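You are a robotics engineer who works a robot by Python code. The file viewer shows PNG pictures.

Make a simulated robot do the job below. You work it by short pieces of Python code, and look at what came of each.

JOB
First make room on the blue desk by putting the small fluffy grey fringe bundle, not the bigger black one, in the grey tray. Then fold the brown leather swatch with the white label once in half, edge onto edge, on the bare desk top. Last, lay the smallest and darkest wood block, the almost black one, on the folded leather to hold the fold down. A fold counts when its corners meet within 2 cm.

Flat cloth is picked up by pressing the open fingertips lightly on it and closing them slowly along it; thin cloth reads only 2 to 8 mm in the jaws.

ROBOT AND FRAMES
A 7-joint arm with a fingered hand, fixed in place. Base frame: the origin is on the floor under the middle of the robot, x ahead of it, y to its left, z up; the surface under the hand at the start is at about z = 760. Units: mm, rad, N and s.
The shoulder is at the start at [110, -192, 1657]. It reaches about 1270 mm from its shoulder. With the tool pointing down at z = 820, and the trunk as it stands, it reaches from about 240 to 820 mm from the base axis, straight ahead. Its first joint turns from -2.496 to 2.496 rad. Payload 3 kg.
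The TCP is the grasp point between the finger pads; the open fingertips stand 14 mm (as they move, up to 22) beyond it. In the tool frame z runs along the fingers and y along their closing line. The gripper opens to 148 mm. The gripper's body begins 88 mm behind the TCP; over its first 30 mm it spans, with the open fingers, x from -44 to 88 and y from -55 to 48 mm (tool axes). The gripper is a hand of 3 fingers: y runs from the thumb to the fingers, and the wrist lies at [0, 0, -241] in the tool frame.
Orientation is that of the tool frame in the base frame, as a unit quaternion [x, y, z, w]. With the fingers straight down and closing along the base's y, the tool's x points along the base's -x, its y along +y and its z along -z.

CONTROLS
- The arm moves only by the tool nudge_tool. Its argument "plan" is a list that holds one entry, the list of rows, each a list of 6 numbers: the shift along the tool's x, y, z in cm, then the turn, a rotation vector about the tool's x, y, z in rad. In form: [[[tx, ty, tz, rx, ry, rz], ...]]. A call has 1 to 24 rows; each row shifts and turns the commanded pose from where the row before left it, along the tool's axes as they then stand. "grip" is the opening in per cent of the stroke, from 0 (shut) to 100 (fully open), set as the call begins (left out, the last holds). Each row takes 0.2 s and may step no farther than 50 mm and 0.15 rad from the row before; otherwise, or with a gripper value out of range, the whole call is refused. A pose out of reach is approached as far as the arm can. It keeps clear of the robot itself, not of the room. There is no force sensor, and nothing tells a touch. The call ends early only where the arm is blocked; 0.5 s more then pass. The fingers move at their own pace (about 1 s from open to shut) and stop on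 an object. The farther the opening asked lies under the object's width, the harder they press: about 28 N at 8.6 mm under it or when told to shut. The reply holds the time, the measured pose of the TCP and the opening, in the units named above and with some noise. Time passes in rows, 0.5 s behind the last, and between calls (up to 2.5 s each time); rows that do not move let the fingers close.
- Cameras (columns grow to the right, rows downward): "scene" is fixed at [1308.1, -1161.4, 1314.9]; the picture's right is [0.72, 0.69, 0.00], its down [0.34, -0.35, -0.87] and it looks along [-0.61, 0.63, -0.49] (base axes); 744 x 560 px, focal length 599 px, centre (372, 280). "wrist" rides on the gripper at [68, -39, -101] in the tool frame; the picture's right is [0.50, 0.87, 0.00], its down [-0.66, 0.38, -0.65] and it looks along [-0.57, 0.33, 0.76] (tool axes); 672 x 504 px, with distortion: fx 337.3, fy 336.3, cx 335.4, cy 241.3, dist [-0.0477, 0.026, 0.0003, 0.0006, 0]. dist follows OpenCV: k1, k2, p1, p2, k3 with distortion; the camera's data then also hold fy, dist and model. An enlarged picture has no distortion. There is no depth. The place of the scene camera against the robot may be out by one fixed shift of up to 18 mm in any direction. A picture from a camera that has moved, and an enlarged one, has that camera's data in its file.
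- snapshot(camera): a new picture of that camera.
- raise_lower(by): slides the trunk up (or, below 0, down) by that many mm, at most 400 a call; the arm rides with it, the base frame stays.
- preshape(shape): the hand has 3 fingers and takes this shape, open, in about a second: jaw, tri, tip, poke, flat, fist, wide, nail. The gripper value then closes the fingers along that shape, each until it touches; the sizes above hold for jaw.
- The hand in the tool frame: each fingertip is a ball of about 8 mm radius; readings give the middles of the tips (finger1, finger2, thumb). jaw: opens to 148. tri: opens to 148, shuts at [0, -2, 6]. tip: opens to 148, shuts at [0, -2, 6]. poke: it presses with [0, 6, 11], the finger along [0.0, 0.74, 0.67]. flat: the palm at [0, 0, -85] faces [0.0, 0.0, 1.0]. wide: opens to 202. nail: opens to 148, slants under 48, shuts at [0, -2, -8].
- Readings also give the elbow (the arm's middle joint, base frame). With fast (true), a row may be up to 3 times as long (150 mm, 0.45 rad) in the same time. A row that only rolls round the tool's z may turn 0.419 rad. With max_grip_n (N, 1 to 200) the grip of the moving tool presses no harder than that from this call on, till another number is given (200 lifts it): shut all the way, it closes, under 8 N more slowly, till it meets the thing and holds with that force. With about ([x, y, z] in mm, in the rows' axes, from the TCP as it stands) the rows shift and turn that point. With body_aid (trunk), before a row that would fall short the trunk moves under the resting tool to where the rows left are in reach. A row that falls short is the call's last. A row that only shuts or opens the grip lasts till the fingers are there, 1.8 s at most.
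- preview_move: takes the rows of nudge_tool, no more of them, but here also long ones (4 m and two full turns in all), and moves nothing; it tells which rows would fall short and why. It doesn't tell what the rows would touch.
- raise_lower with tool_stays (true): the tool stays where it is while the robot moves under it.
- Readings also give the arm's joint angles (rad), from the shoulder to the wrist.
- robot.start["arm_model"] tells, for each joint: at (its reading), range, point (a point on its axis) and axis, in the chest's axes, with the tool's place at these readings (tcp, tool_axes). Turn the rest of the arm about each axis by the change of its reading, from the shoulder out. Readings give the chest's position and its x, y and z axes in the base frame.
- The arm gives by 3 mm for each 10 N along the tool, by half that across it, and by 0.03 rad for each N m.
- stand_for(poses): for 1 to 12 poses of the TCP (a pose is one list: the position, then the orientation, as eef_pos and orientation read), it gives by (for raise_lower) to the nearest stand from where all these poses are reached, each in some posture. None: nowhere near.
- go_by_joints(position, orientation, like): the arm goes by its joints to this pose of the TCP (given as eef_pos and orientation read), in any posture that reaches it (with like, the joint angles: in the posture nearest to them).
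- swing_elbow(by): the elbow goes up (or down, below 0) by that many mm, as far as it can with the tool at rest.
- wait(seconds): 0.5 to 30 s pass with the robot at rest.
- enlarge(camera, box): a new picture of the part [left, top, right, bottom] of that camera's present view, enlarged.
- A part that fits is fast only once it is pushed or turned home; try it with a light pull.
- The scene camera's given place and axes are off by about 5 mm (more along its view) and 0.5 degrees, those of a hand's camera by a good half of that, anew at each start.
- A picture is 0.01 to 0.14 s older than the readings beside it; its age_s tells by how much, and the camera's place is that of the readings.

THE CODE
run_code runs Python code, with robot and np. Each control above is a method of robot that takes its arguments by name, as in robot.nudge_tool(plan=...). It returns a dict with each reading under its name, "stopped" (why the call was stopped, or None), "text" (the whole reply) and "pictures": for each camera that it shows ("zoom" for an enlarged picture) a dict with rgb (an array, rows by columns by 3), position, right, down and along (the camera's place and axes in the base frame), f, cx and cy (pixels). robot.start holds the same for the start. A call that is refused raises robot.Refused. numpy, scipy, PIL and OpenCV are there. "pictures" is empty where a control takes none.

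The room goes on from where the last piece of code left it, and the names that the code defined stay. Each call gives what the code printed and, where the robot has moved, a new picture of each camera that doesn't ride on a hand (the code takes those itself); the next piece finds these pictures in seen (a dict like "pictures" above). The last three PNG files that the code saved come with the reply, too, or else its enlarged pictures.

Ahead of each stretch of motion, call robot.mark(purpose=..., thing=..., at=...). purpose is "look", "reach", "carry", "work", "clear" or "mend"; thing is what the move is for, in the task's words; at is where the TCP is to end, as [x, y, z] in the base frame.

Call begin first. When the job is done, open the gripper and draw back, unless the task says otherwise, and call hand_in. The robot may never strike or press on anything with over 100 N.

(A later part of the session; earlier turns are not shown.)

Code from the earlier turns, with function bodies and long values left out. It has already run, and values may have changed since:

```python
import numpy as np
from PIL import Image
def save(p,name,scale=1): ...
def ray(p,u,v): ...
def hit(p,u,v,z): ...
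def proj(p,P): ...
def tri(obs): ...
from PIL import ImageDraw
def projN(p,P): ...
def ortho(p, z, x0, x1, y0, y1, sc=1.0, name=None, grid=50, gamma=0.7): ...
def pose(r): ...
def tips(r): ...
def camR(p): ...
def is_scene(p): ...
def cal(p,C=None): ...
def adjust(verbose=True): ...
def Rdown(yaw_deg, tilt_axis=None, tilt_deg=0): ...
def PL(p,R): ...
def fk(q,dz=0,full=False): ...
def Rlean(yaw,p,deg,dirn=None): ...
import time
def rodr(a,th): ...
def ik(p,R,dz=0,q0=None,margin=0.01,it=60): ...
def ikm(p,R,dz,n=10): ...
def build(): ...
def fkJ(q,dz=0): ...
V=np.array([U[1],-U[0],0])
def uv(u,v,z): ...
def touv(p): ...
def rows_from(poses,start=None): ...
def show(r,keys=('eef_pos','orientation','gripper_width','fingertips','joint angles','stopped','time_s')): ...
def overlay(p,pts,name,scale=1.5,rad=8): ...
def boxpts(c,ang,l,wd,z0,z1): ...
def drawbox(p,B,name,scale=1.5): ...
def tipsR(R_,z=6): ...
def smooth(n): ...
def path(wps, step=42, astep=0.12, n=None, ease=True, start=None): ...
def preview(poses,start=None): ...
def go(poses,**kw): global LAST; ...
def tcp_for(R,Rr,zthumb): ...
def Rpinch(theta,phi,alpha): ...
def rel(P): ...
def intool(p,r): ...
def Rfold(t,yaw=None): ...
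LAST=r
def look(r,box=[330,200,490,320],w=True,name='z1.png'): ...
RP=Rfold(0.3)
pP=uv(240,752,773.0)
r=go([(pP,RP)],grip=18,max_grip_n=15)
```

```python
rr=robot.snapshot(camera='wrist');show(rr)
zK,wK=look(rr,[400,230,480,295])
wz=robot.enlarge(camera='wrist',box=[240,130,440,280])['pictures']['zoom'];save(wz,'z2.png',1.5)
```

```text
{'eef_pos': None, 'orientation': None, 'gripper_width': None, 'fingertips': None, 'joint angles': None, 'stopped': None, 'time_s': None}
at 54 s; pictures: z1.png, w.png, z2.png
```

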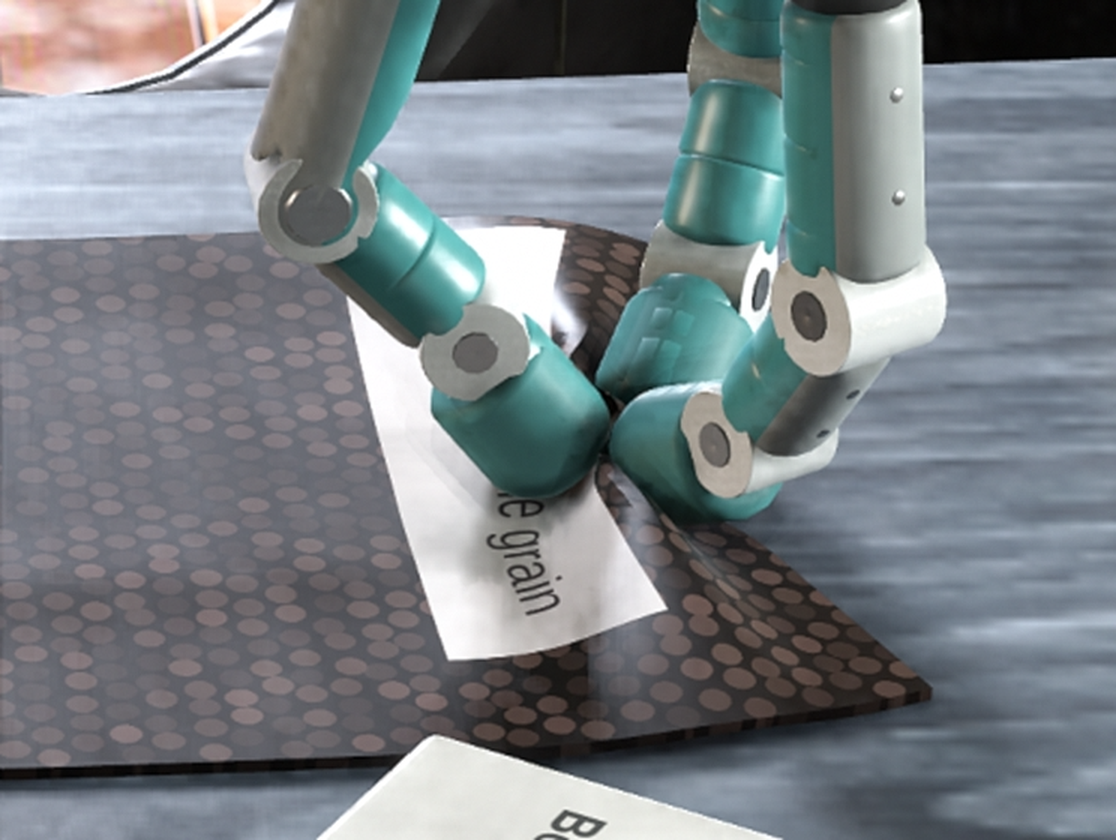

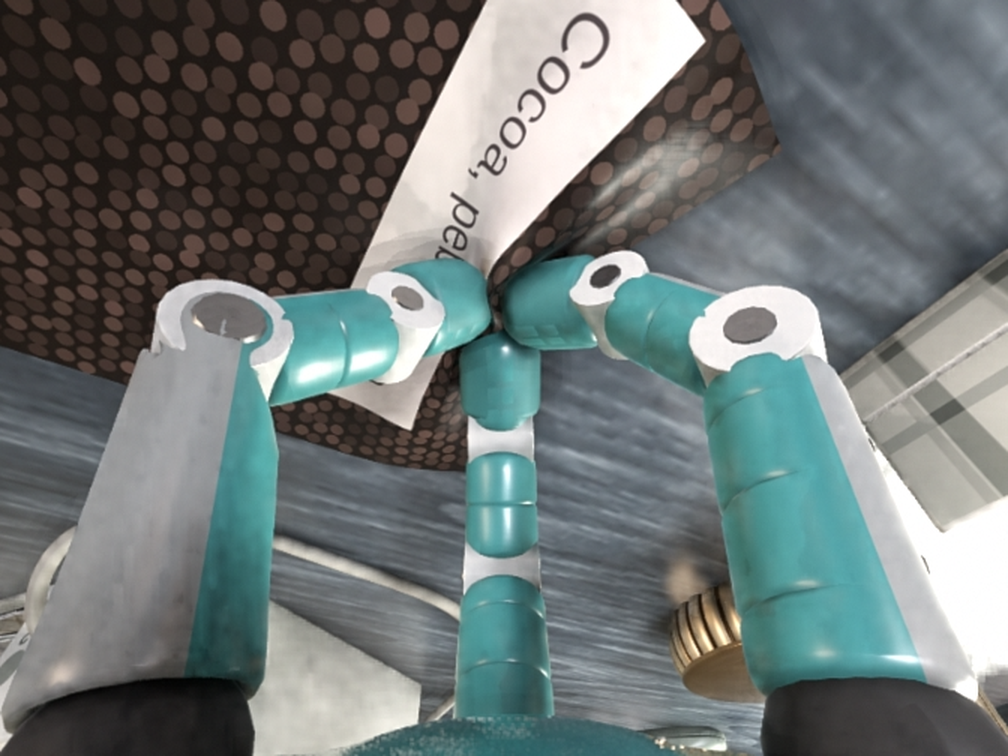

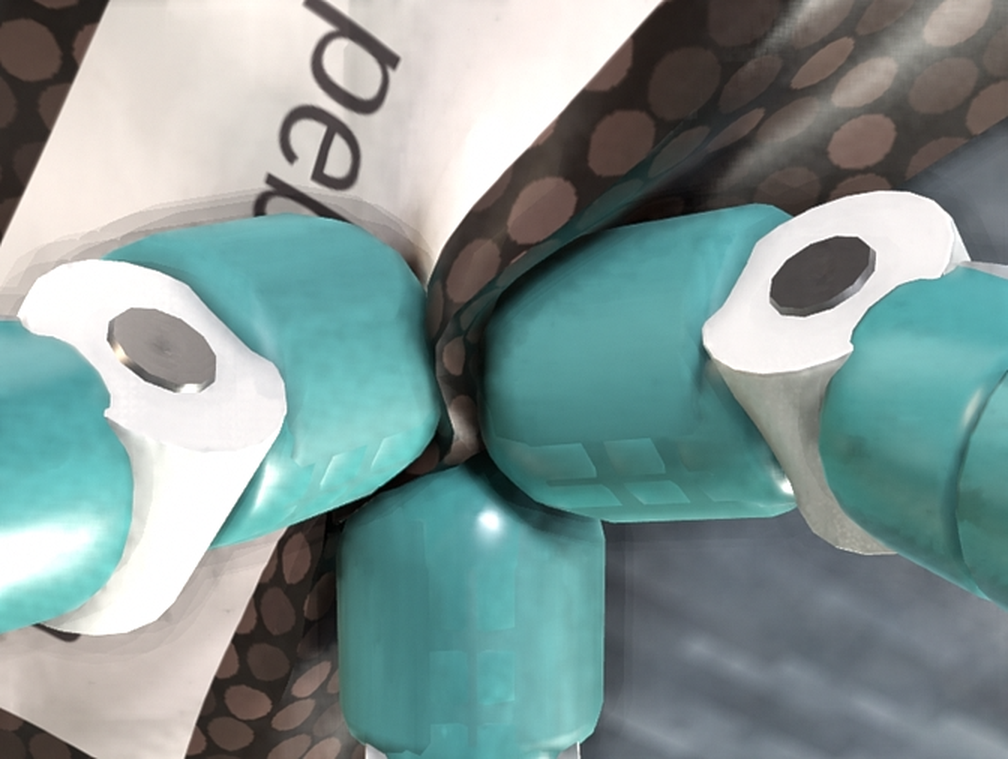

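```python
robot.mark(purpose='work',thing='fold the brown leather swatch in half',at=[float(x) for x in uv(100,752,785)])
r=go([(pP,RP),(uv(240,752,775),RP),(uv(238,752,781),Rfold(1)),(uv(234,752,791),Rfold(2)),(uv(229,752,802),Rfold(4)),(uv(225,752,809),Rfold(5))],grip=0,max_grip_n=25)
print([touv(t) for t in tips(r)])
zK,wK=look(r,[340,200,490,315])
```

```text
t 55.8 rows 6 pos [ 703.7 -347.3  808.6] err [ 0.36  1.18 -0.4 ] rot err [-0.07  0.02  0.05] w 18.1 stopped None
  tips [[7.9, 4.7, 0.8], [-5.8, 3.1, 0.9], [-0.5, -9.9, 2.0]] q [0.197, 0.141, 0.091, 0.346, 0.244, -0.588, -1.037] chest z 1577.1
[array([230.85, 743.55, 808.2 ]), array([229.28, 757.25, 807.97]), array([216.41, 751.97, 805.76])]
at 56 s; pictures: scene, z1.png, w.png
```

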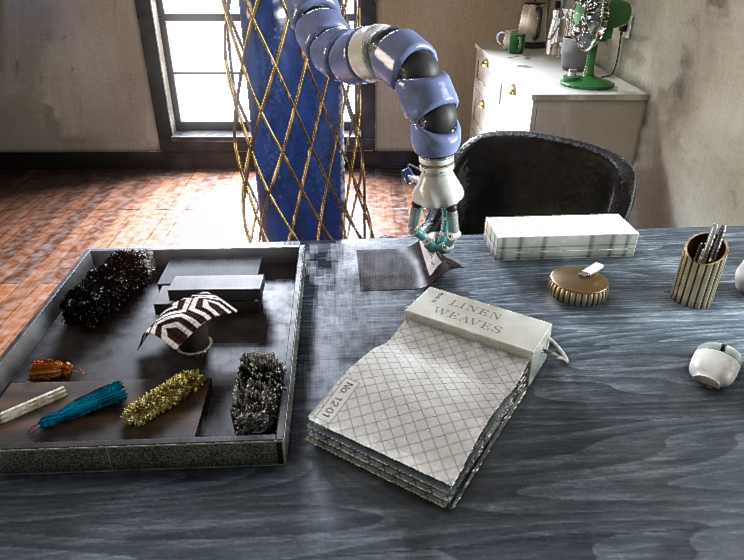

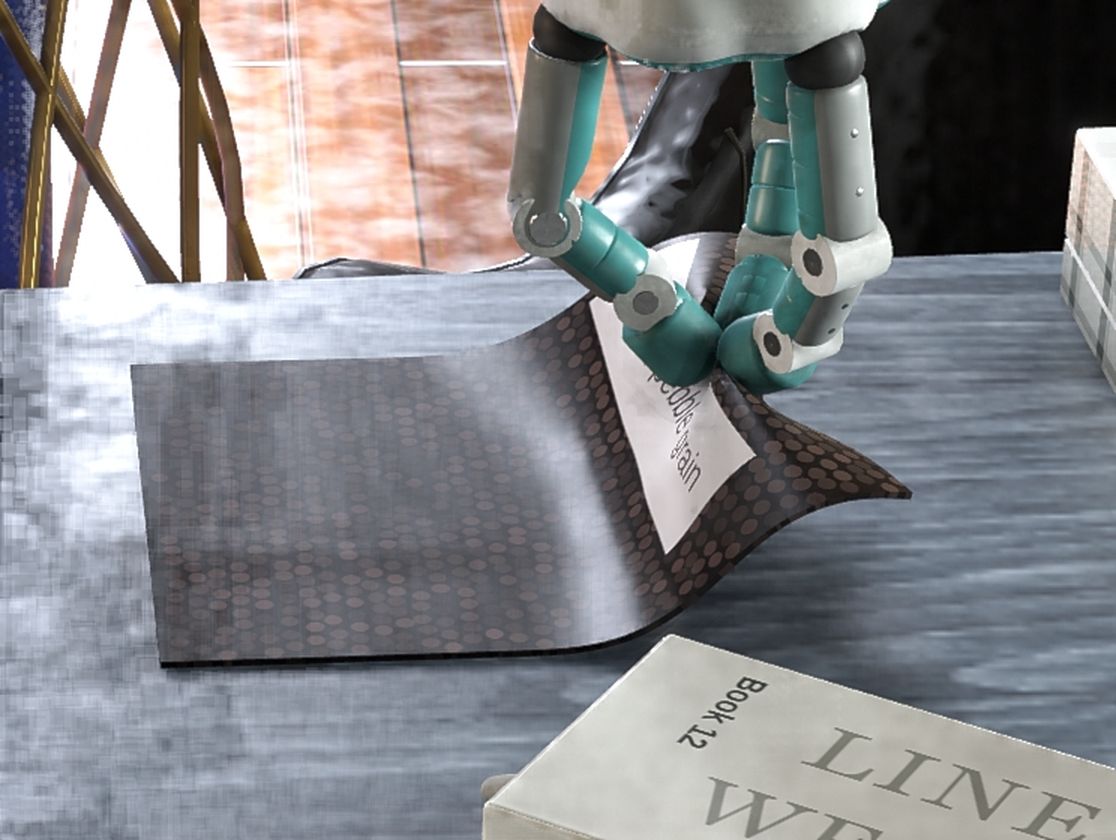

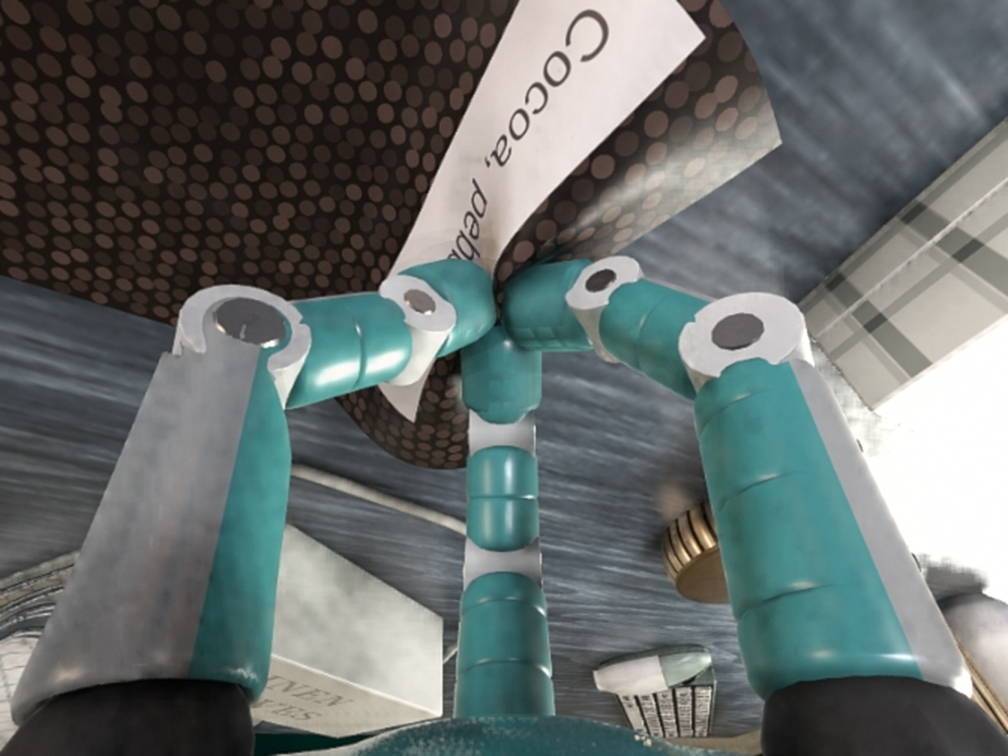

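```python
rK=r;zKc=cal(zK)
def hitv(p,u,v,vv):
    o,d=ray(p,u,v);t=(vv-o@V)/(d@V);return touv(o+d*t)
print('FL',touv(hit(zKc,131/1.5,365/1.5,761.8)),'NL',touv(hit(zKc,161/1.5,662/1.5,761.8)))
near=[(161,662),(300,658),(450,654),(530,651),(590,645),(640,629),(690,599),(740,560),(790,520),(850,496),(908,491)]
far=[(131,365),(300,360),(400,356),(460,352),(520,340),(560,317),(595,291),(655,248),(700,233),(735,234)]
for pts,vv in ((near,833.5),(far,672.5)):
    P=np.array([hitv(zKc,a/1.5,b/1.5,vv) for a,b in pts]);print(P[:,[0,2]].round(1).tolist(),np.linalg.norm(np.diff(P,axis=0),axis=1).sum())
wKc=cal(wK)
print('far corner',touv(hit(wKc,780/1.5,144/1.5,795)))
```

```text
FL [ 72.64 672.84 761.8 ] NL [ 74.88 834.87 761.8 ]
[[74.9, 761.0], [109.0, 761.2], [145.8, 761.4], [165.5, 761.7], [180.3, 763.0], [192.4, 767.2], [204.3, 775.4], [215.9, 786.0], [227.5, 796.8], [241.7, 803.0], [255.7, 804.0]] 193.80834473661645
[[72.7, 761.6], [119.4, 762.1], [147.2, 762.8], [163.9, 763.6], [180.4, 767.0], [191.3, 773.8], [200.7, 781.6], [216.7, 794.3], [228.8, 798.5], [238.5, 798.0]] 176.17621262610834
far corner [262.03 685.67 795.  ]
at 56 s; pictures: none, as the robot has not moved
```

```python
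from scipy.optimize import minimize
import matplotlib; matplotlib.use('Agg'); import matplotlib.pyplot as plt
```

```text
Traceback (most recent call last):
  File "code47", line 3, in <module>
    import matplotlib; matplotlib.use('Agg'); import matplotlib.pyplot as plt
    ^^^^^^^^^^^^^^^^^
ModuleNotFoundError: No module named 'matplotlib'
at 56 s; pictures: none, as the robot has not moved
```

```python
def strip(Lg,Ltot,N,th0,endx=None,endz=None,endang=None,floor=0.0,top=False):
    h=Ltot/N;EI=Lg**3
    def xy(th): return np.cumsum(h*np.cos(th)),np.cumsum(h*np.sin(th))
    wv=(N-np.arange(N)-0.5)*h*h
    def E(th):
        d=np.diff(np.r_[0,th]);e=EI/2/h*np.sum(d*d)+np.sum(wv*np.sin(th))
        g=EI/h*(d-np.r_[d[1:],0])+wv*np.cos(th)
        if endang is not None:
            dd=endang-th[-1];e+=EI/h*dd*dd;g[-1]-=2*EI/h*dd
        return e/1000,g/1000
    Tm=np.tril(np.ones((N,N)))
    cons=[dict(type='ineq',fun=lambda th:xy(th)[1],jac=lambda th:Tm*(h*np.cos(th))[None,:])]
    if endx is not None: cons.append(dict(type='eq',fun=lambda th:xy(th)[0][-1]-endx,jac=lambda th:-h*np.sin(th)))
    if endz is not None: cons.append(dict(type='eq',fun=lambda th:xy(th)[1][-1]-endz,jac=lambda th:h*np.cos(th)))
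    o=minimize(E,th0,jac=True,constraints=cons,method='SLSQP',options=dict(maxiter=400,ftol=1e-9))
    x,z=xy(o.x);return o.x,np.r_[0,x],np.r_[0,z],o.fun
def plot(curves,name,pts=(),sc=4):
    I=Image.new('RGB',(1000,560),'white');d=ImageDraw.Draw(I);cols=['red','green','blue','orange','purple','black','brown','cyan']
    f=lambda x,z:(80+x*sc,520-z*sc)
    for x in range(0,221,20): d.line([f(x,0),f(x,120)],fill=(225,225,225));d.text(f(x,-2),str(x),fill='black')
    for z in range(0,121,20): d.line([f(0,z),f(220,z)],fill=(225,225,225));d.text(f(-8,z),str(z),fill='black')
    for i,(x,z) in enumerate(curves): d.line([f(a,b) for a,b in zip(x,z)],fill=cols[i%8],width=2)
    for a,b in pts: u,v=f(a,b);d.ellipse([u-3,v-3,u+3,v+3],fill='black')
    I.save(name)
N=33
obsP=[(hitv(zKc,a/1.5,b/1.5,833.5)-[74.9,0,761.2])[[0,2]] for a,b in near]+[(hitv(zKc,a/1.5,b/1.5,672.5)-[72.7,0,762])[[0,2]] for a,b in far]
cv=[]
for Lg in (20,25,30,35,45):
    th,x,z,e=strip(Lg,155,N,np.linspace(0,0.5,N),endz=27,endang=np.radians(45));cv.append((x,z))
plot(cv,'p1.png',obsP)
cv=[]
for Lg in (20,25,28,31,34,38):
    n=40;s_=np.arange(n);th0=np.pi*1.1*np.clip((s_-12)/16,0,1)
    th,x,z,e=strip(Lg,200,n,th0,endx=0)
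    cv.append((x,z));print(Lg,'tip z',z[-1].round(1),'height',z.max().round(1),'nose',x.max().round(1),'lift-off',x[np.argmax(z>0.2)].round())
plot(cv,'p2.png')
```

```text
20 tip z 0.0 height 18.0 nose 93.1 lift-off 85.0
25 tip z -0.0 height 22.6 nose 91.3 lift-off 80.0
28 tip z -0.0 height 25.2 nose 90.4 lift-off 80.0
31 tip z 0.0 height 28.8 nose 89.2 lift-off 75.0
34 tip z 0.0 height 32.2 nose 87.6 lift-off 70.0
38 tip z 0.0 height 35.9 nose 85.3 lift-off 65.0
at 56 s; pictures: p1.png, p2.png
```

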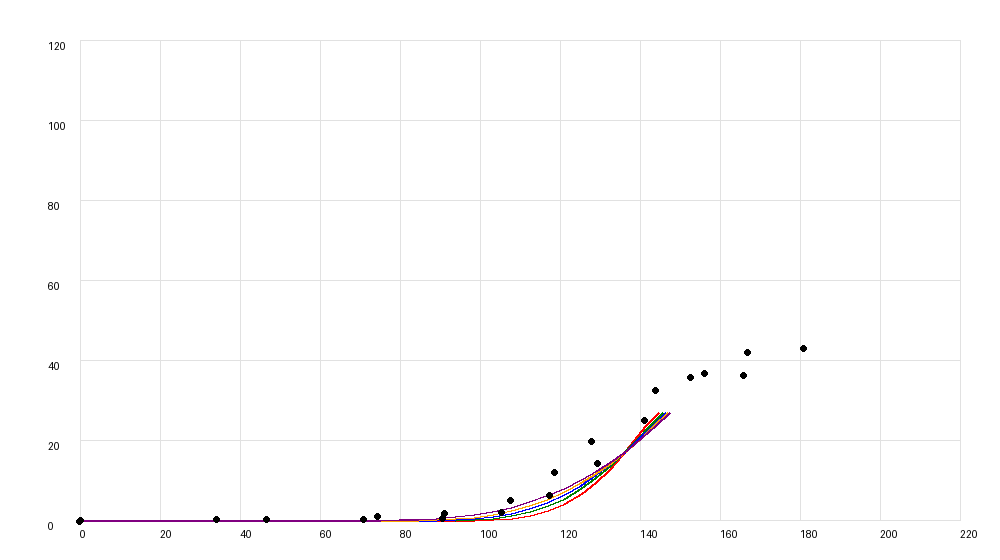

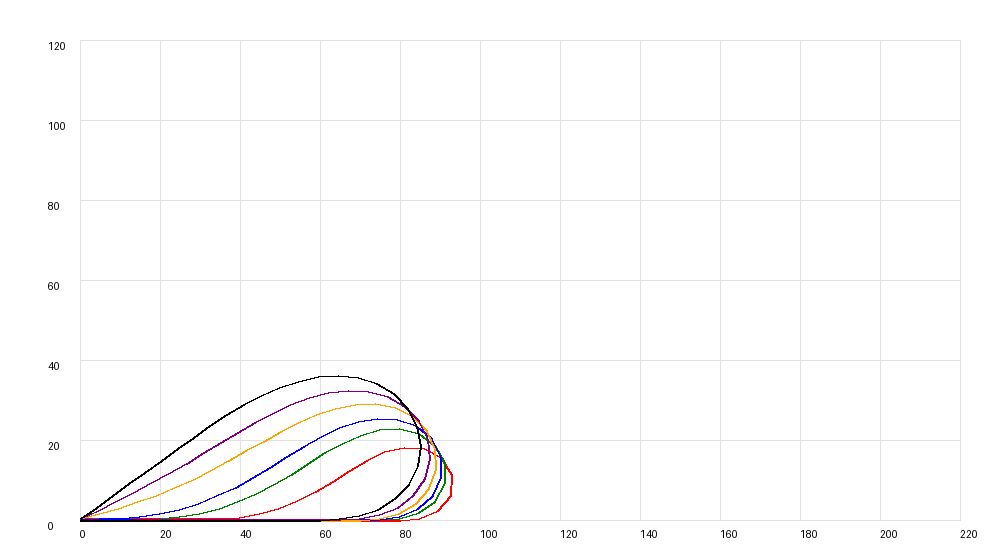

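```python
Lg=28;Ls=168;n=34
th=np.linspace(0,0.6,n)
cand=[(148,38,5),(135,58,12),(115,74,22),(92,78,33),(70,70,43),(52,56,50),(38,40,52),(32,28,52)]
cv=[]
for x_,z_,tilt in cand:
    ang=np.radians(40+tilt)
    th,x,z,e=strip(Lg,Ls,n,th,endx=x_,endz=z_,endang=ang)
    _,_,_,e2=strip(Lg,Ls,n,th,endx=x_+0.5,endz=z_,endang=ang)
    _,_,_,e3=strip(Lg,Ls,n,th,endx=x_,endz=z_+0.5,endang=ang)
    Fx=(e2-e)*2000;Fz=(e3-e)*2000
    print(x_,z_,tilt,'Fx',round(Fx),'Fz',round(Fz),'mu needed',round(abs(Fx)/max(Ls-Fz,1),2));cv.append((x,z))
plot(cv,'p1.png')
```

```text
148 38 5 Fx -75 Fz -8 mu needed 0.42
135 58 12 Fx -18 Fz 49 mu needed 0.15
115 74 22 Fx -18 Fz 58 mu needed 0.16
92 78 33 Fx -29 Fz 41 mu needed 0.23
70 70 43 Fx -34 Fz 13 mu needed 0.22
52 56 50 Fx -26 Fz -11 mu needed 0.15
38 40 52 Fx -10 Fz -27 mu needed 0.05
32 28 52 Fx 4 Fz -33 mu needed 0.02
at 56 s; pictures: p1.png
```

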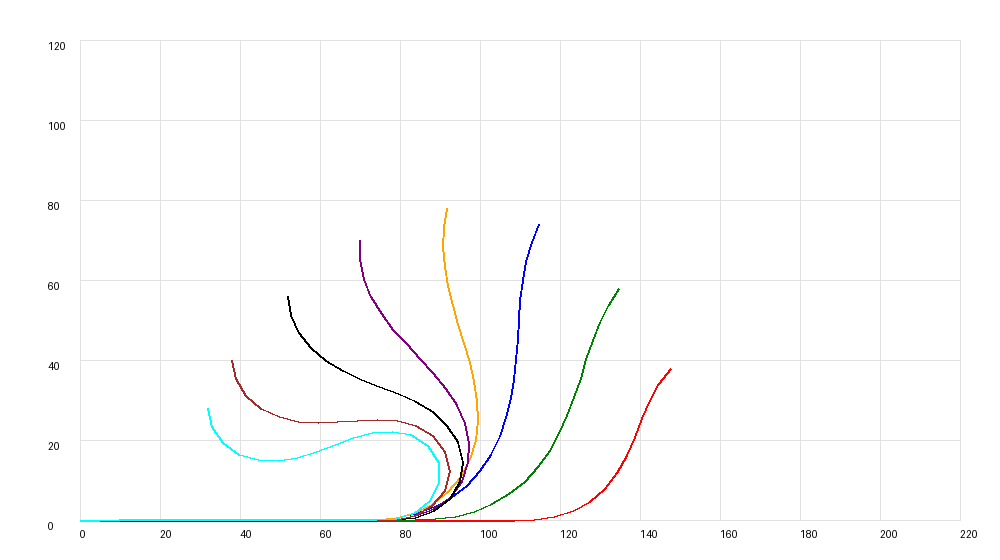

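```python
U0=73.7
def foldpose(x,z,tilt,v=753.0):
    R=Rfold(tilt);return (uv(U0+x,v,761+z)-R.apply([0,-4.6,9]),R)
wp=[foldpose(135,59,14),foldpose(115,74,25),foldpose(92,77,36),foldpose(70,68,47)]
ps=path(wp,step=12,astep=0.07)
rest=path([foldpose(52,54,55),foldpose(40,38,60)],step=10,astep=0.07,start=list(ps[-1]))
print(len(ps),len(rest),preview(ps+rest))
q=np.array(LAST['joint angles'])
for p,R in ps+rest:
    q,e,er=ik(p,R,0,q,it=100);P=fkJ(q,0)[3];print(touv(p),q,round(e+300*er,1),P[:13,2].min().round())
```

```text
13 7 every row is in reach
fingertips at the last pose, as now bent (base frame): [[622.0, -428.0, 810.0], [630.0, -437.0, 808.0], [622.0, -437.0, 796.0]]
[222.69 752.25 813.43] [ 0.22  0.13  0.09  0.36  0.28 -0.6  -1.04] 0.0 1103.0
[217.92 752.63 821.27] [ 0.27  0.13  0.09  0.37  0.33 -0.6  -1.06] 0.0 1101.0
[211.79 752.97 829.01] [ 0.32  0.12  0.08  0.39  0.39 -0.6  -1.08] 0.0 1098.0
[205.   753.12 835.58] [ 0.38  0.11  0.08  0.4   0.45 -0.6  -1.12] 0.0 1095.0
[197.54 753.07 841.38] [ 0.43  0.1   0.07  0.4   0.5  -0.6  -1.15] 0.0 1092.0
[189.73 753.   844.95] [ 0.49  0.1   0.07  0.4   0.56 -0.59 -1.19] 0.0 1088.0
[181.54 753.   846.48] [ 0.55  0.1   0.06  0.4   0.62 -0.59 -1.24] 0.0 1083.0
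[172.96 753.   847.55] [ 0.6   0.09  0.06  0.4   0.68 -0.58 -1.29] 0.0 1078.0
[164.48 753.   847.98] [ 0.66  0.09  0.05  0.39  0.74 -0.58 -1.34] 0.0 1074.0
[156.28 753.   846.76] [ 0.71  0.09  0.05  0.38  0.79 -0.57 -1.4 ] 0.0 1069.0
[148.21 753.   843.34] [ 0.76  0.09  0.04  0.37  0.84 -0.57 -1.47] 0.0 1064.0
[142.63 753.   840.06] [ 0.79  0.09  0.04  0.35  0.88 -0.56 -1.52] 0.0 1057.0
[140.26 753.   838.5 ] [ 0.81  0.09  0.03  0.35  0.89 -0.56 -1.54] 0.2 1052.0
[136.95 753.   836.56] [ 0.82  0.1   0.03  0.34  0.91 -0.56 -1.57] 0.0 1046.0
[130.96 753.   832.5 ] [ 0.85  0.1   0.03  0.33  0.94 -0.56 -1.62] 0.0 1034.0
[124.36 753.   827.13] [ 0.89  0.11  0.02  0.31  0.97 -0.56 -1.69] 0.0 1019.0
[118.31 753.   821.15] [ 0.92  0.11  0.02  0.29  1.   -0.56 -1.75] 0.0 1004.0
[112.92 753.   814.57] [ 0.95  0.12  0.02  0.27  1.02 -0.56 -1.81] 0.0 991.0
[109.55 753.   809.65] [ 0.96  0.13  0.01  0.25  1.03 -0.55 -1.86] 0.0 981.0
[108.21 753.   807.48] [ 0.97  0.13  0.01  0.24  1.03 -0.55 -1.87] 0.1 977.0
at 56 s; pictures: scene
```

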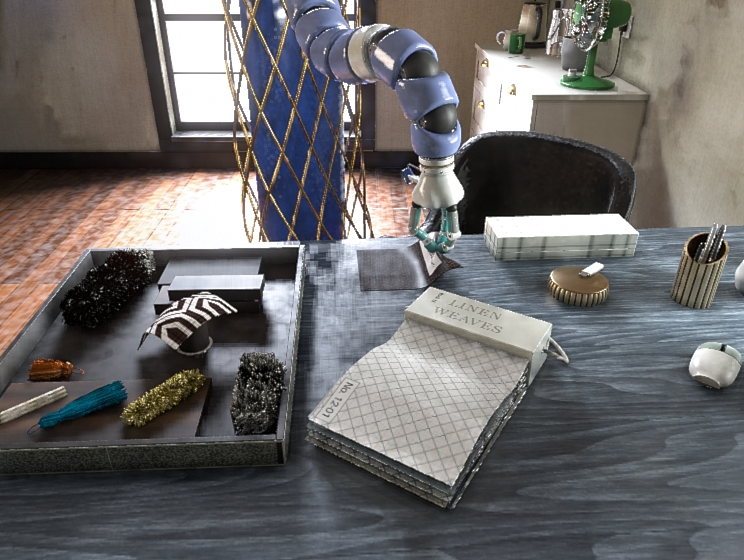

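```python
r=go(ps);rL=r
print([touv(t) for t in tips(r)])
zL,wL=look(r,[310,185,460,300])
```

```text
t 59.2 rows 13 pos [ 646.6 -411.8  837.5] err [ 0.34 -0.67 -1.  ] rot err [0.09 0.04 0.22] w 17.5 stopped None
  tips [[6.1, 4.6, 2.1], [-5.8, 3.1, 0.9], [-0.5, -9.9, 2.0]] q [0.817, 0.098, 0.024, 0.337, 0.871, -0.559, -1.573] chest z 1576.0
[array([144.64, 747.59, 839.44]), array([142.78, 759.5 , 839.15]), array([134.71, 754.21, 828.89])]
at 59 s; pictures: scene, z1.png, w.png
```

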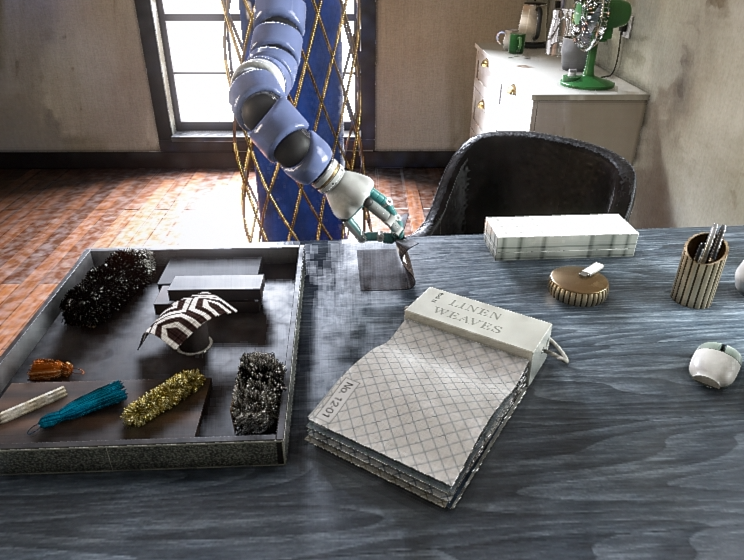

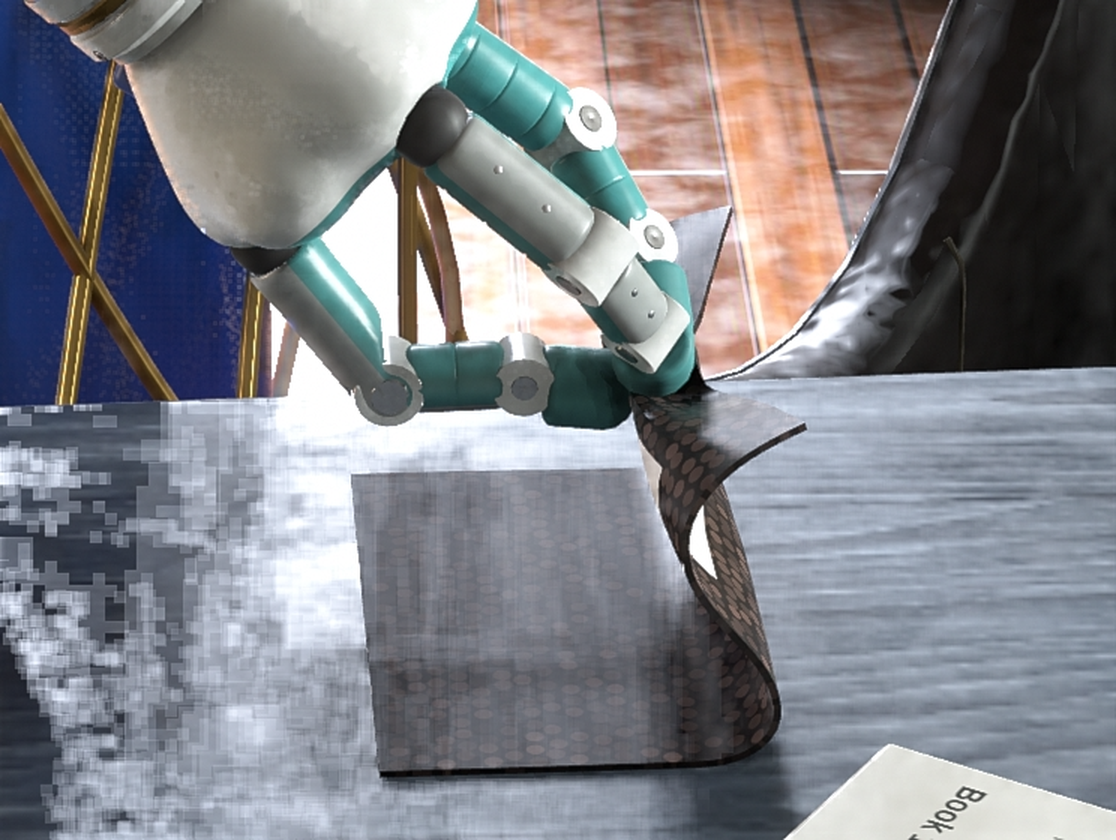

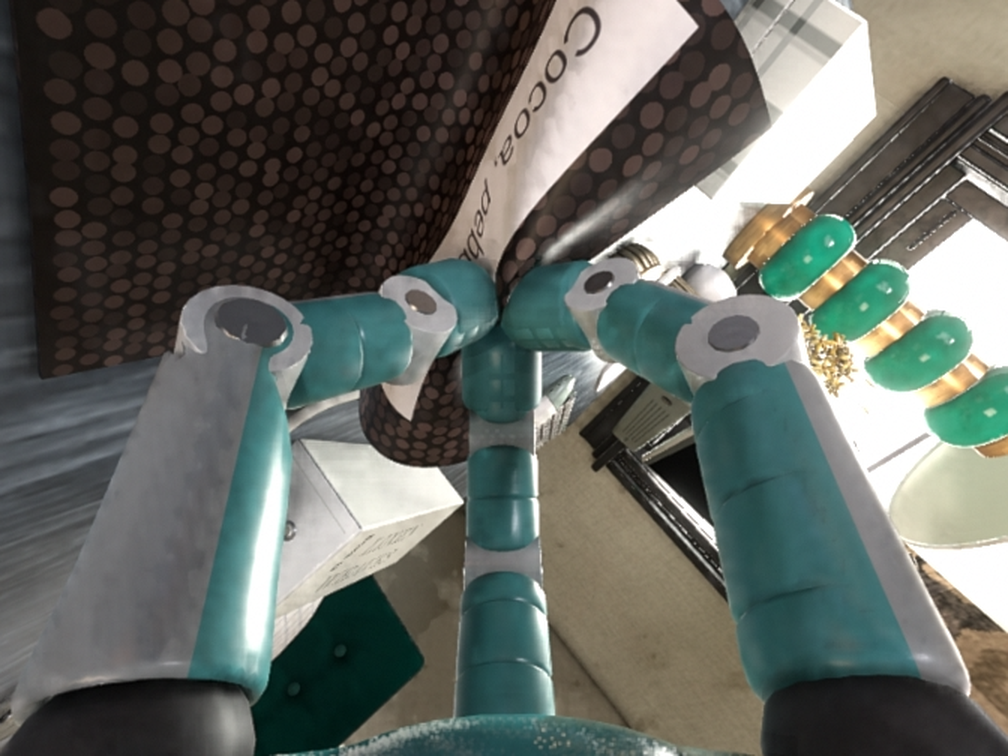

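```python
zLc=cal(zL)
FLm=touv(hit(zLc,351/1.5,475/1.5,761.8));NLm=touv(hit(zLc,380/1.5,771/1.5,761.8));print(FLm,NLm)
near=[(380,773),(500,770),(620,766),(700,764),(740,758),(768,742),(779,715),(775,688),(758,660),(725,622),(698,588),(686,555),(694,518),(715,486),(750,456),(805,426)]
P=np.array([hitv(zLc,a/1.5,b/1.5,834.5) for a,b in near]);S_=np.r_[0,np.cumsum(np.linalg.norm(np.diff(P,axis=0),axis=1))]
print(np.c_[P[:,[0,2]],S_].round(1))
print('far corner',tri([(zLc,732/1.5,207/1.5),(cal(wL),770/1.5,127/1.5)]),touv(tri([(zLc,732/1.5,207/1.5),(cal(wL),770/1.5,127/1.5)])[0]))
obsP=[(p[0]-NLm[0],p[2]-761) for p in P]
cv=[]
for Lg in (20,25,30,36):
    n=34;s_=np.arange(n);th0=2.0*np.clip((s_-15)/8,0,1)
    th,x,z,e=strip(Lg,S_[11],n,th0,endx=obsP[11][0],endz=obsP[11][1],endang=np.radians(92));cv.append((x,z))
plot(cv,'p1.png',obsP)
```

```text
[ 72.87 673.16 761.8 ] [ 74.86 834.62 761.8 ]
[[ 74.9 761.2   0. ]
 [104.2 761.2  29.4]
 [133.6 761.6  58.8]
 [153.3 761.6  78.5]
 [163.1 763.   88.4]
 [169.8 767.4  96.4]
 [172.2 774.9 104.3]
 [170.9 782.5 112. ]
 [166.5 790.4 121. ]
 [158.1 801.1 134.6]
 [151.3 810.5 146.2]
 [148.1 819.5 155.8]
 [149.8 829.4 165.8]
 [154.5 837.8 175.4]
 [162.5 845.5 186.5]
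 [175.2 853.1 201.3]]
far corner (array([ 621.15, -341.08,  847.08]), [1.2, 1.2]) [174.34 686.85 847.08]
at 59 s; pictures: p1.png
```

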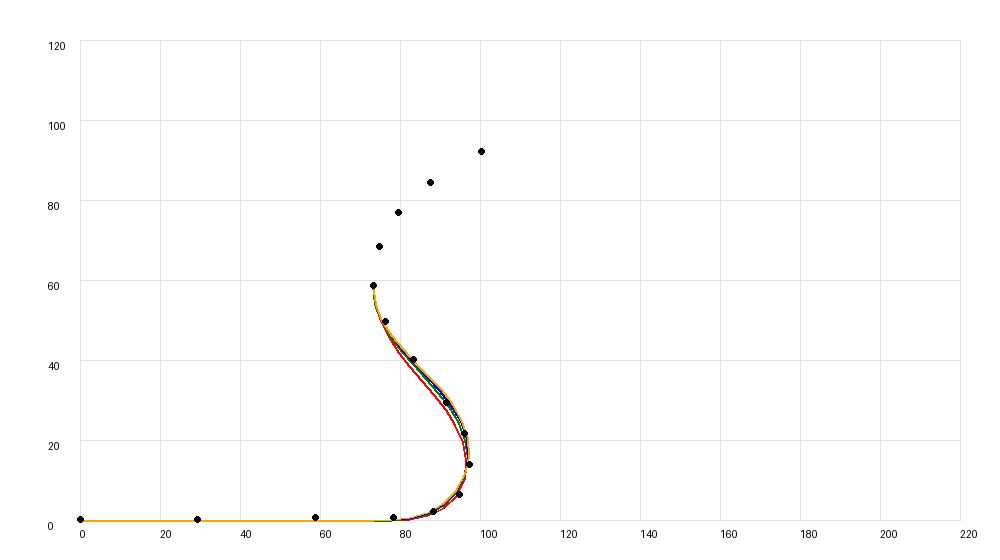

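```python
def init_shape(Lg,x_,z_,tilt,N=20):
    n=34;s_=np.arange(n);th0=np.where(s_<17,0,np.where(s_<22,(s_-17)/5*3,3-(s_-22)/12*1.4))
    th,x,z,e=strip(Lg,168,n,th0,endx=x_,endz=z_,endang=np.radians(30+tilt))
    ang=np.radians(30+tilt-np.linspace(6,70,8));x=np.r_[x,x[-1]+np.cumsum(4*np.cos(ang))];z=np.r_[z,z[-1]+np.cumsum(4*np.sin(ang))]
    S=np.r_[0,np.cumsum(np.hypot(np.diff(x),np.diff(z)))];si=np.linspace(0,S[-1],N+1)
    return np.c_[np.interp(si,S,x),np.interp(si,S,z)]
def release(X,Lgs,damp,mu,T=0.8):
    X=X.copy();B,N1,_=X.shape;h=10.;g=9810.;dt=1e-4;Vv=np.zeros_like(X);m=np.ones(N1)*h;m[[0,-1]]=h/2
    EI=(np.array(Lgs)**3*g)[:,None];ks=2e8;damp=np.array(damp)[:,None,None];mu=np.array(mu)[:,None]
    for it in range(int(T/dt)):
        D=np.diff(X,axis=1);l=np.linalg.norm(D,axis=2);t=D/l[...,None];nrm=np.stack([-t[...,1],t[...,0]],-1)
        dv=np.diff(Vv,axis=1)
        f=(ks*(l-h)+1e4*(dv*t).sum(-1))[...,None]*t
        a=np.arctan2(t[:,:-1,0]*t[:,1:,1]-t[:,:-1,1]*t[:,1:,0],(t[:,:-1]*t[:,1:]).sum(-1))
        om=(dv*nrm).sum(-1)/l;M=EI/h*(a+0.001*np.diff(om,axis=1))
        Mp=np.pad(M,((0,0),(1,1)));f+=((Mp[:,:-1]-Mp[:,1:])/l)[...,None]*nrm
        F=np.zeros_like(X);F[:,:-1]+=f;F[:,1:]-=f;F[...,1]-=m*g
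        Vv+=dt*(F/m[None,:,None]-damp*Vv)
        zn=X[...,1]+dt*Vv[...,1];pen=np.maximum(-zn,0)/dt;Vv[...,1]+=pen
        Vv[...,0]-=np.clip(Vv[...,0],-mu*pen,mu*pen);X+=dt*Vv
    return X
ends=[(45,40,60),(38,36,60),(30,32,60),(22,30,60),(38,42,72),(28,38,72)]
par=[(Lg,d,0.6) for Lg in (23,28,34) for d in (2,12)]
X0=[];PP=[]
for e_ in ends:
    sh={Lg:init_shape(Lg,*e_) for Lg in (23,28,34)}
    for Lg,d,mu in par: X0.append(sh[Lg]);PP.append((Lg,d,mu))
X0=np.array(X0);PP=np.array(PP);t0=time.time()
Xf=release(X0,PP[:,0],PP[:,1],PP[:,2]);print(time.time()-t0)
off=(Xf[:,-1,0]-Xf[:,0,0]).reshape(len(ends),-1)
for e_,o in zip(ends,off):print(e_,o.round())
plot([(X[:,0],X[:,1]) for X in X0[2::6]],'p1.png')
```

```text
4.653725862503052
(45, 40, 60) [ 36.  28.  56.  45. 200.  39.]
(38, 36, 60) [18. 16. 46. 32.  6. 21.]
(30, 32, 60) [ 4.  2. 30. 17. -5. 22.]
(22, 30, 60) [-11. -10.   4.   0. -10.   6.]
(38, 42, 72) [ 24.  20.  53.  34. 103.  26.]
(28, 38, 72) [ 7.  4. 33. 17. 14. 33.]
at 59 s; pictures: p1.png
```

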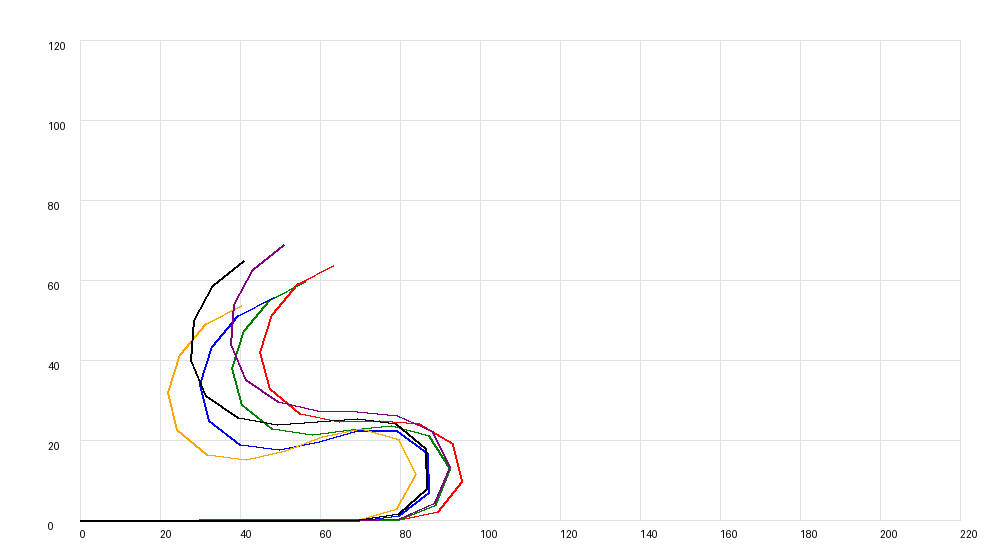

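```python
ends=[(18,23,50),(22,23,50),(26,23,50),(30,23,50),(18,28,54),(22,28,54),(26,28,54)]
par=[(Lg,d,0.6) for Lg in (20,24,28,33) for d in (3,15)]
X0=[];PP=[]
for e_ in ends:
    sh={Lg:init_shape(Lg,*e_) for Lg in (20,24,28,33)}
    for Lg,d,mu in par: X0.append(sh[Lg]);PP.append((Lg,d,mu))
X0=np.array(X0);PP=np.array(PP)
Xf=release(X0,PP[:,0],PP[:,1],PP[:,2])
off=(Xf[:,-1,0]-Xf[:,0,0]).reshape(len(ends),-1)
for e_,o in zip(ends,off):print(e_,o.round())
plot([(X[:,0],X[:,1]) for X in X0[4::8]],'p1.png')
```

```text
(18, 23, 50) [-31. -30. -22. -20. -14. -14. -20.  -5.]
(22, 23, 50) [-28. -26. -16. -15. -10.  -9. -12.  -1.]
(26, 23, 50) [-21. -19.  -9.  -9.  -5.  -3.   6.   3.]
(30, 23, 50) [-16. -14.  -2.  -3.   6.   5. 200.   7.]
(18, 28, 54) [-32. -28. -17. -16.  -5.  -9. -12.  -0.]
(22, 28, 54) [-23. -21. -11. -11.  -3.  -4.  -6.   4.]
(26, 28, 54) [-16. -15.  -4.  -6.   5.   3.  -0.   8.]
at 59 s; pictures: p1.png
```

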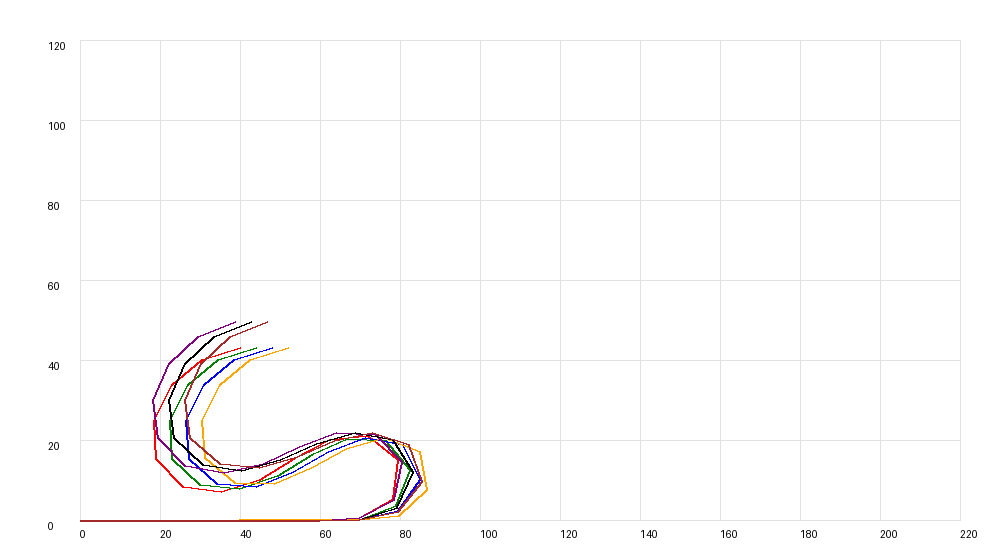

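```python
ps=path([foldpose(52,55,51),foldpose(36,39,52),foldpose(27,25,51)],step=10,astep=0.07)
print(len(ps),preview(ps))
r=go(ps);rM=r
print([touv(t) for t in tips(r)])
zM,wM=look(r,[300,205,430,305])
```

```text
9 every row is in reach
fingertips at the last pose, as now bent (base frame): [[615.0, -436.0, 796.0], [623.0, -445.0, 795.0], [613.0, -446.0, 785.0]]
t 61.6 rows 9 pos [ 618.3 -443.4  794.8] err [ 1.82 -0.35 -0.44] rot err [0.16 0.04 0.3 ] w 17.4 stopped None
  tips [[6.1, 4.6, 2.1], [-5.8, 3.1, 0.9], [-0.5, -9.9, 2.0]] q [0.883, 0.122, 0.042, 0.267, 0.949, -0.541, -1.789] chest z 1576.0
[array([102.07, 748.45, 797.08]), array([100.26, 760.36, 796.63]), array([ 92.92, 755.07, 785.84])]
at 62 s; pictures: scene, z1.png, w.png
```

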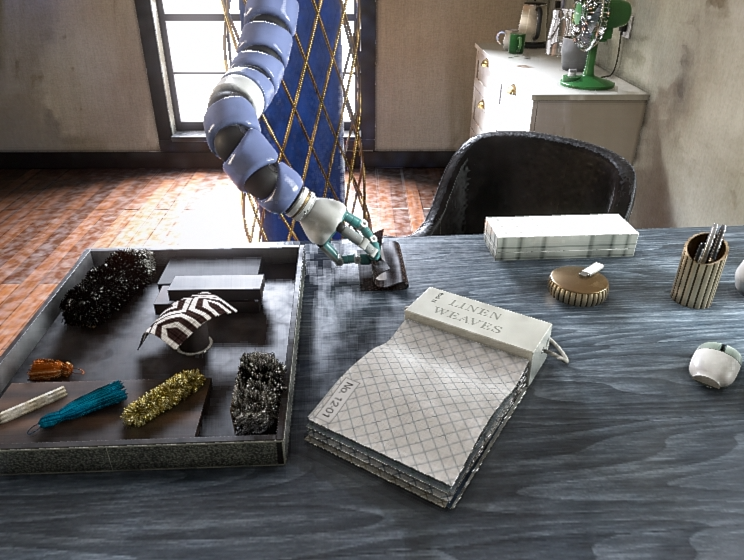

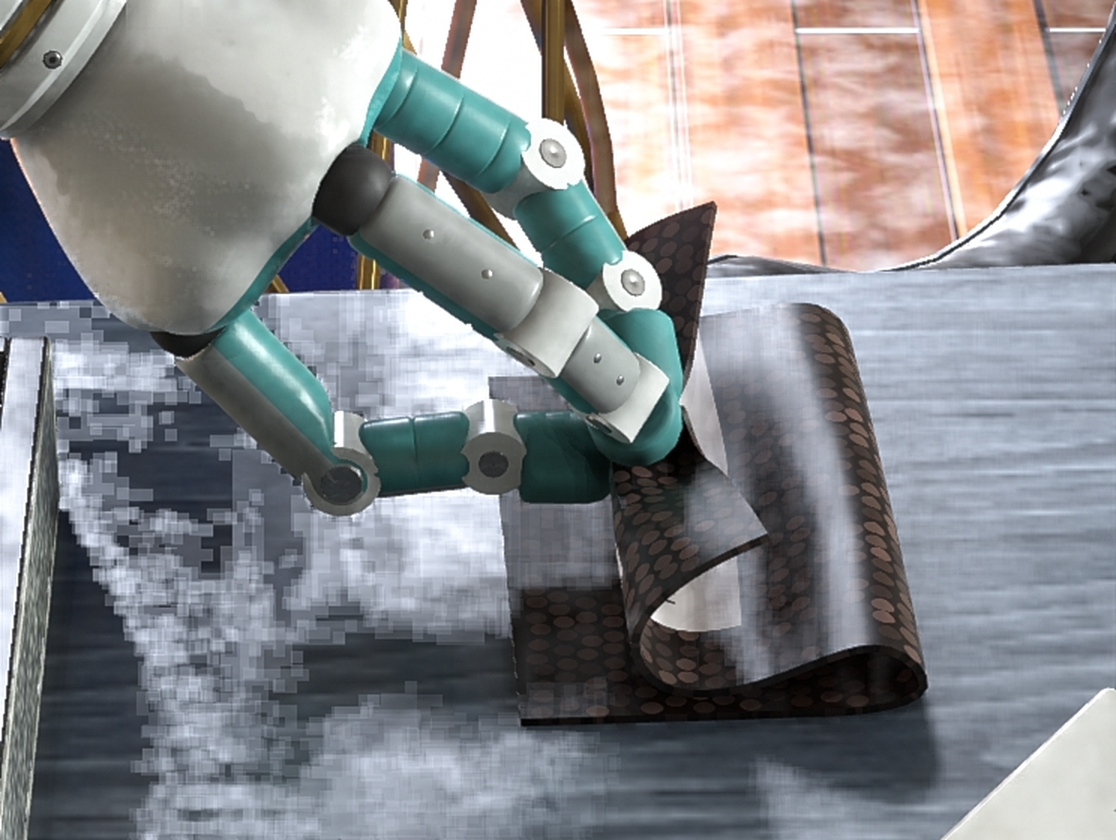

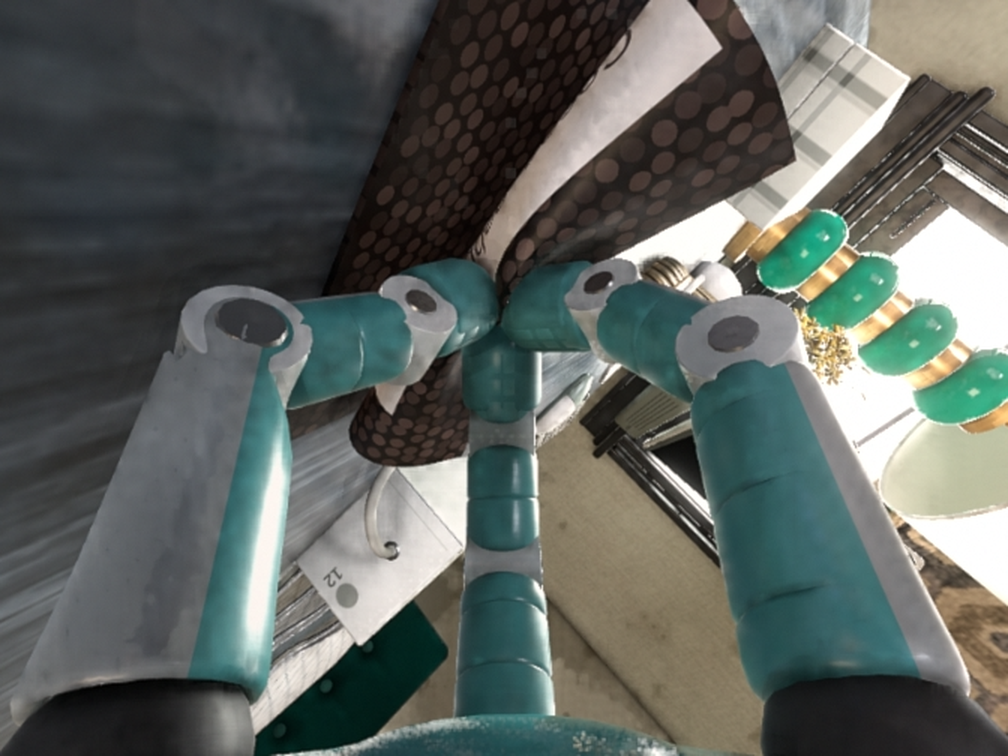

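```python
zMc=cal(zM)
FLm=touv(hit(zMc,488/1.5,377/1.5,761.8));NLm=touv(hit(zMc,520/1.5,719/1.5,761.8));print(FLm,NLm)
near=[(521,722),(620,720),(720,718),(800,716),(860,712),(900,704),(923,691),(921,674),(905,657),(878,648),(845,654),(800,670),(755,685),(710,691),(675,690),(648,677),(638,652),(644,622),(668,594),(710,566),(767,540)]
P=np.array([hitv(zMc,a/1.5,b/1.5,834.5) for a,b in near]);S_=np.r_[0,np.cumsum(np.linalg.norm(np.diff(P,axis=0),axis=1))]
print(np.c_[P[:,[0,2]],S_].round(1))
obsP=np.array([(p[0]-NLm[0],p[2]-761.2) for p in P]);obsP[:,1]=np.maximum(obsP[:,1],0)
cv=[]
for Lg in (13,16,19,23):
    n=34;s_=np.arange(n);th0=np.where(s_<18,0,np.where(s_<23,(s_-18)/5*3.2,3.2-(s_-23)/11*1.2))
    th,x,z,e=strip(Lg,S_[16],n,th0,endx=obsP[16][0],endz=obsP[16][1],endang=np.radians(95));cv.append((x,z))
plot(cv,'p1.png',obsP)
from scipy.interpolate import CubicSpline
cs=CubicSpline(S_,obsP);dd=cs(np.linspace(0,S_[-1],2000));SS=np.r_[0,np.cumsum(np.linalg.norm(np.diff(dd,axis=0),axis=1))]
ang=np.unwrap(np.arctan2(*np.diff(dd,axis=0).T[::-1]));a20=np.interp((np.arange(20)+.5)/20*SS[-1],SS[1:],ang)
X=np.c_[np.r_[0,np.cumsum(10*np.cos(a20))],np.maximum(np.r_[0,np.cumsum(10*np.sin(a20))],0)]
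par=np.array([(Lg,d,0.6) for Lg in (13,16,19,23) for d in (3,15)])
Xf=release(np.array([X]*len(par)),par[:,0],par[:,1],par[:,2],T=1.2)
print((Xf[:,-1,0]-Xf[:,0,0]).round())
plot([(X[:,0],X[:,1])]+[(x[:,0],x[:,1]) for x in Xf[1::2]],'p2.png')
```

```text
[ 72.9  672.48 761.8 ] [ 74.58 834.75 761.8 ]
[[ 74.8 760.9   0. ]
 [ 95.9 760.8  21.1]
 [117.2 760.8  42.4]
 [134.2 760.8  59.4]
 [147.1 761.4  72.3]
 [155.6 763.2  81. ]
 [160.4 766.2  86.7]
 [159.8 770.4  90.9]
 [156.2 774.7  96.4]
 [150.4 777.  102.7]
 [143.5 775.7 109.8]
 [134.  772.1 119.9]
 [124.5 768.7 130. ]
 [114.9 767.5 139.7]
 [107.5 767.9 147.1]
 [101.7 771.2 153.8]
 [ 99.6 777.4 160.3]
 [100.8 784.6 167.6]
 [105.8 791.2 175.9]
 [114.5 797.7 186.8]
 [126.4 803.6 200. ]]
[-18. -18. -18. -17. -20. -17. -15. -13.]
at 62 s; pictures: p1.png, p2.png
```

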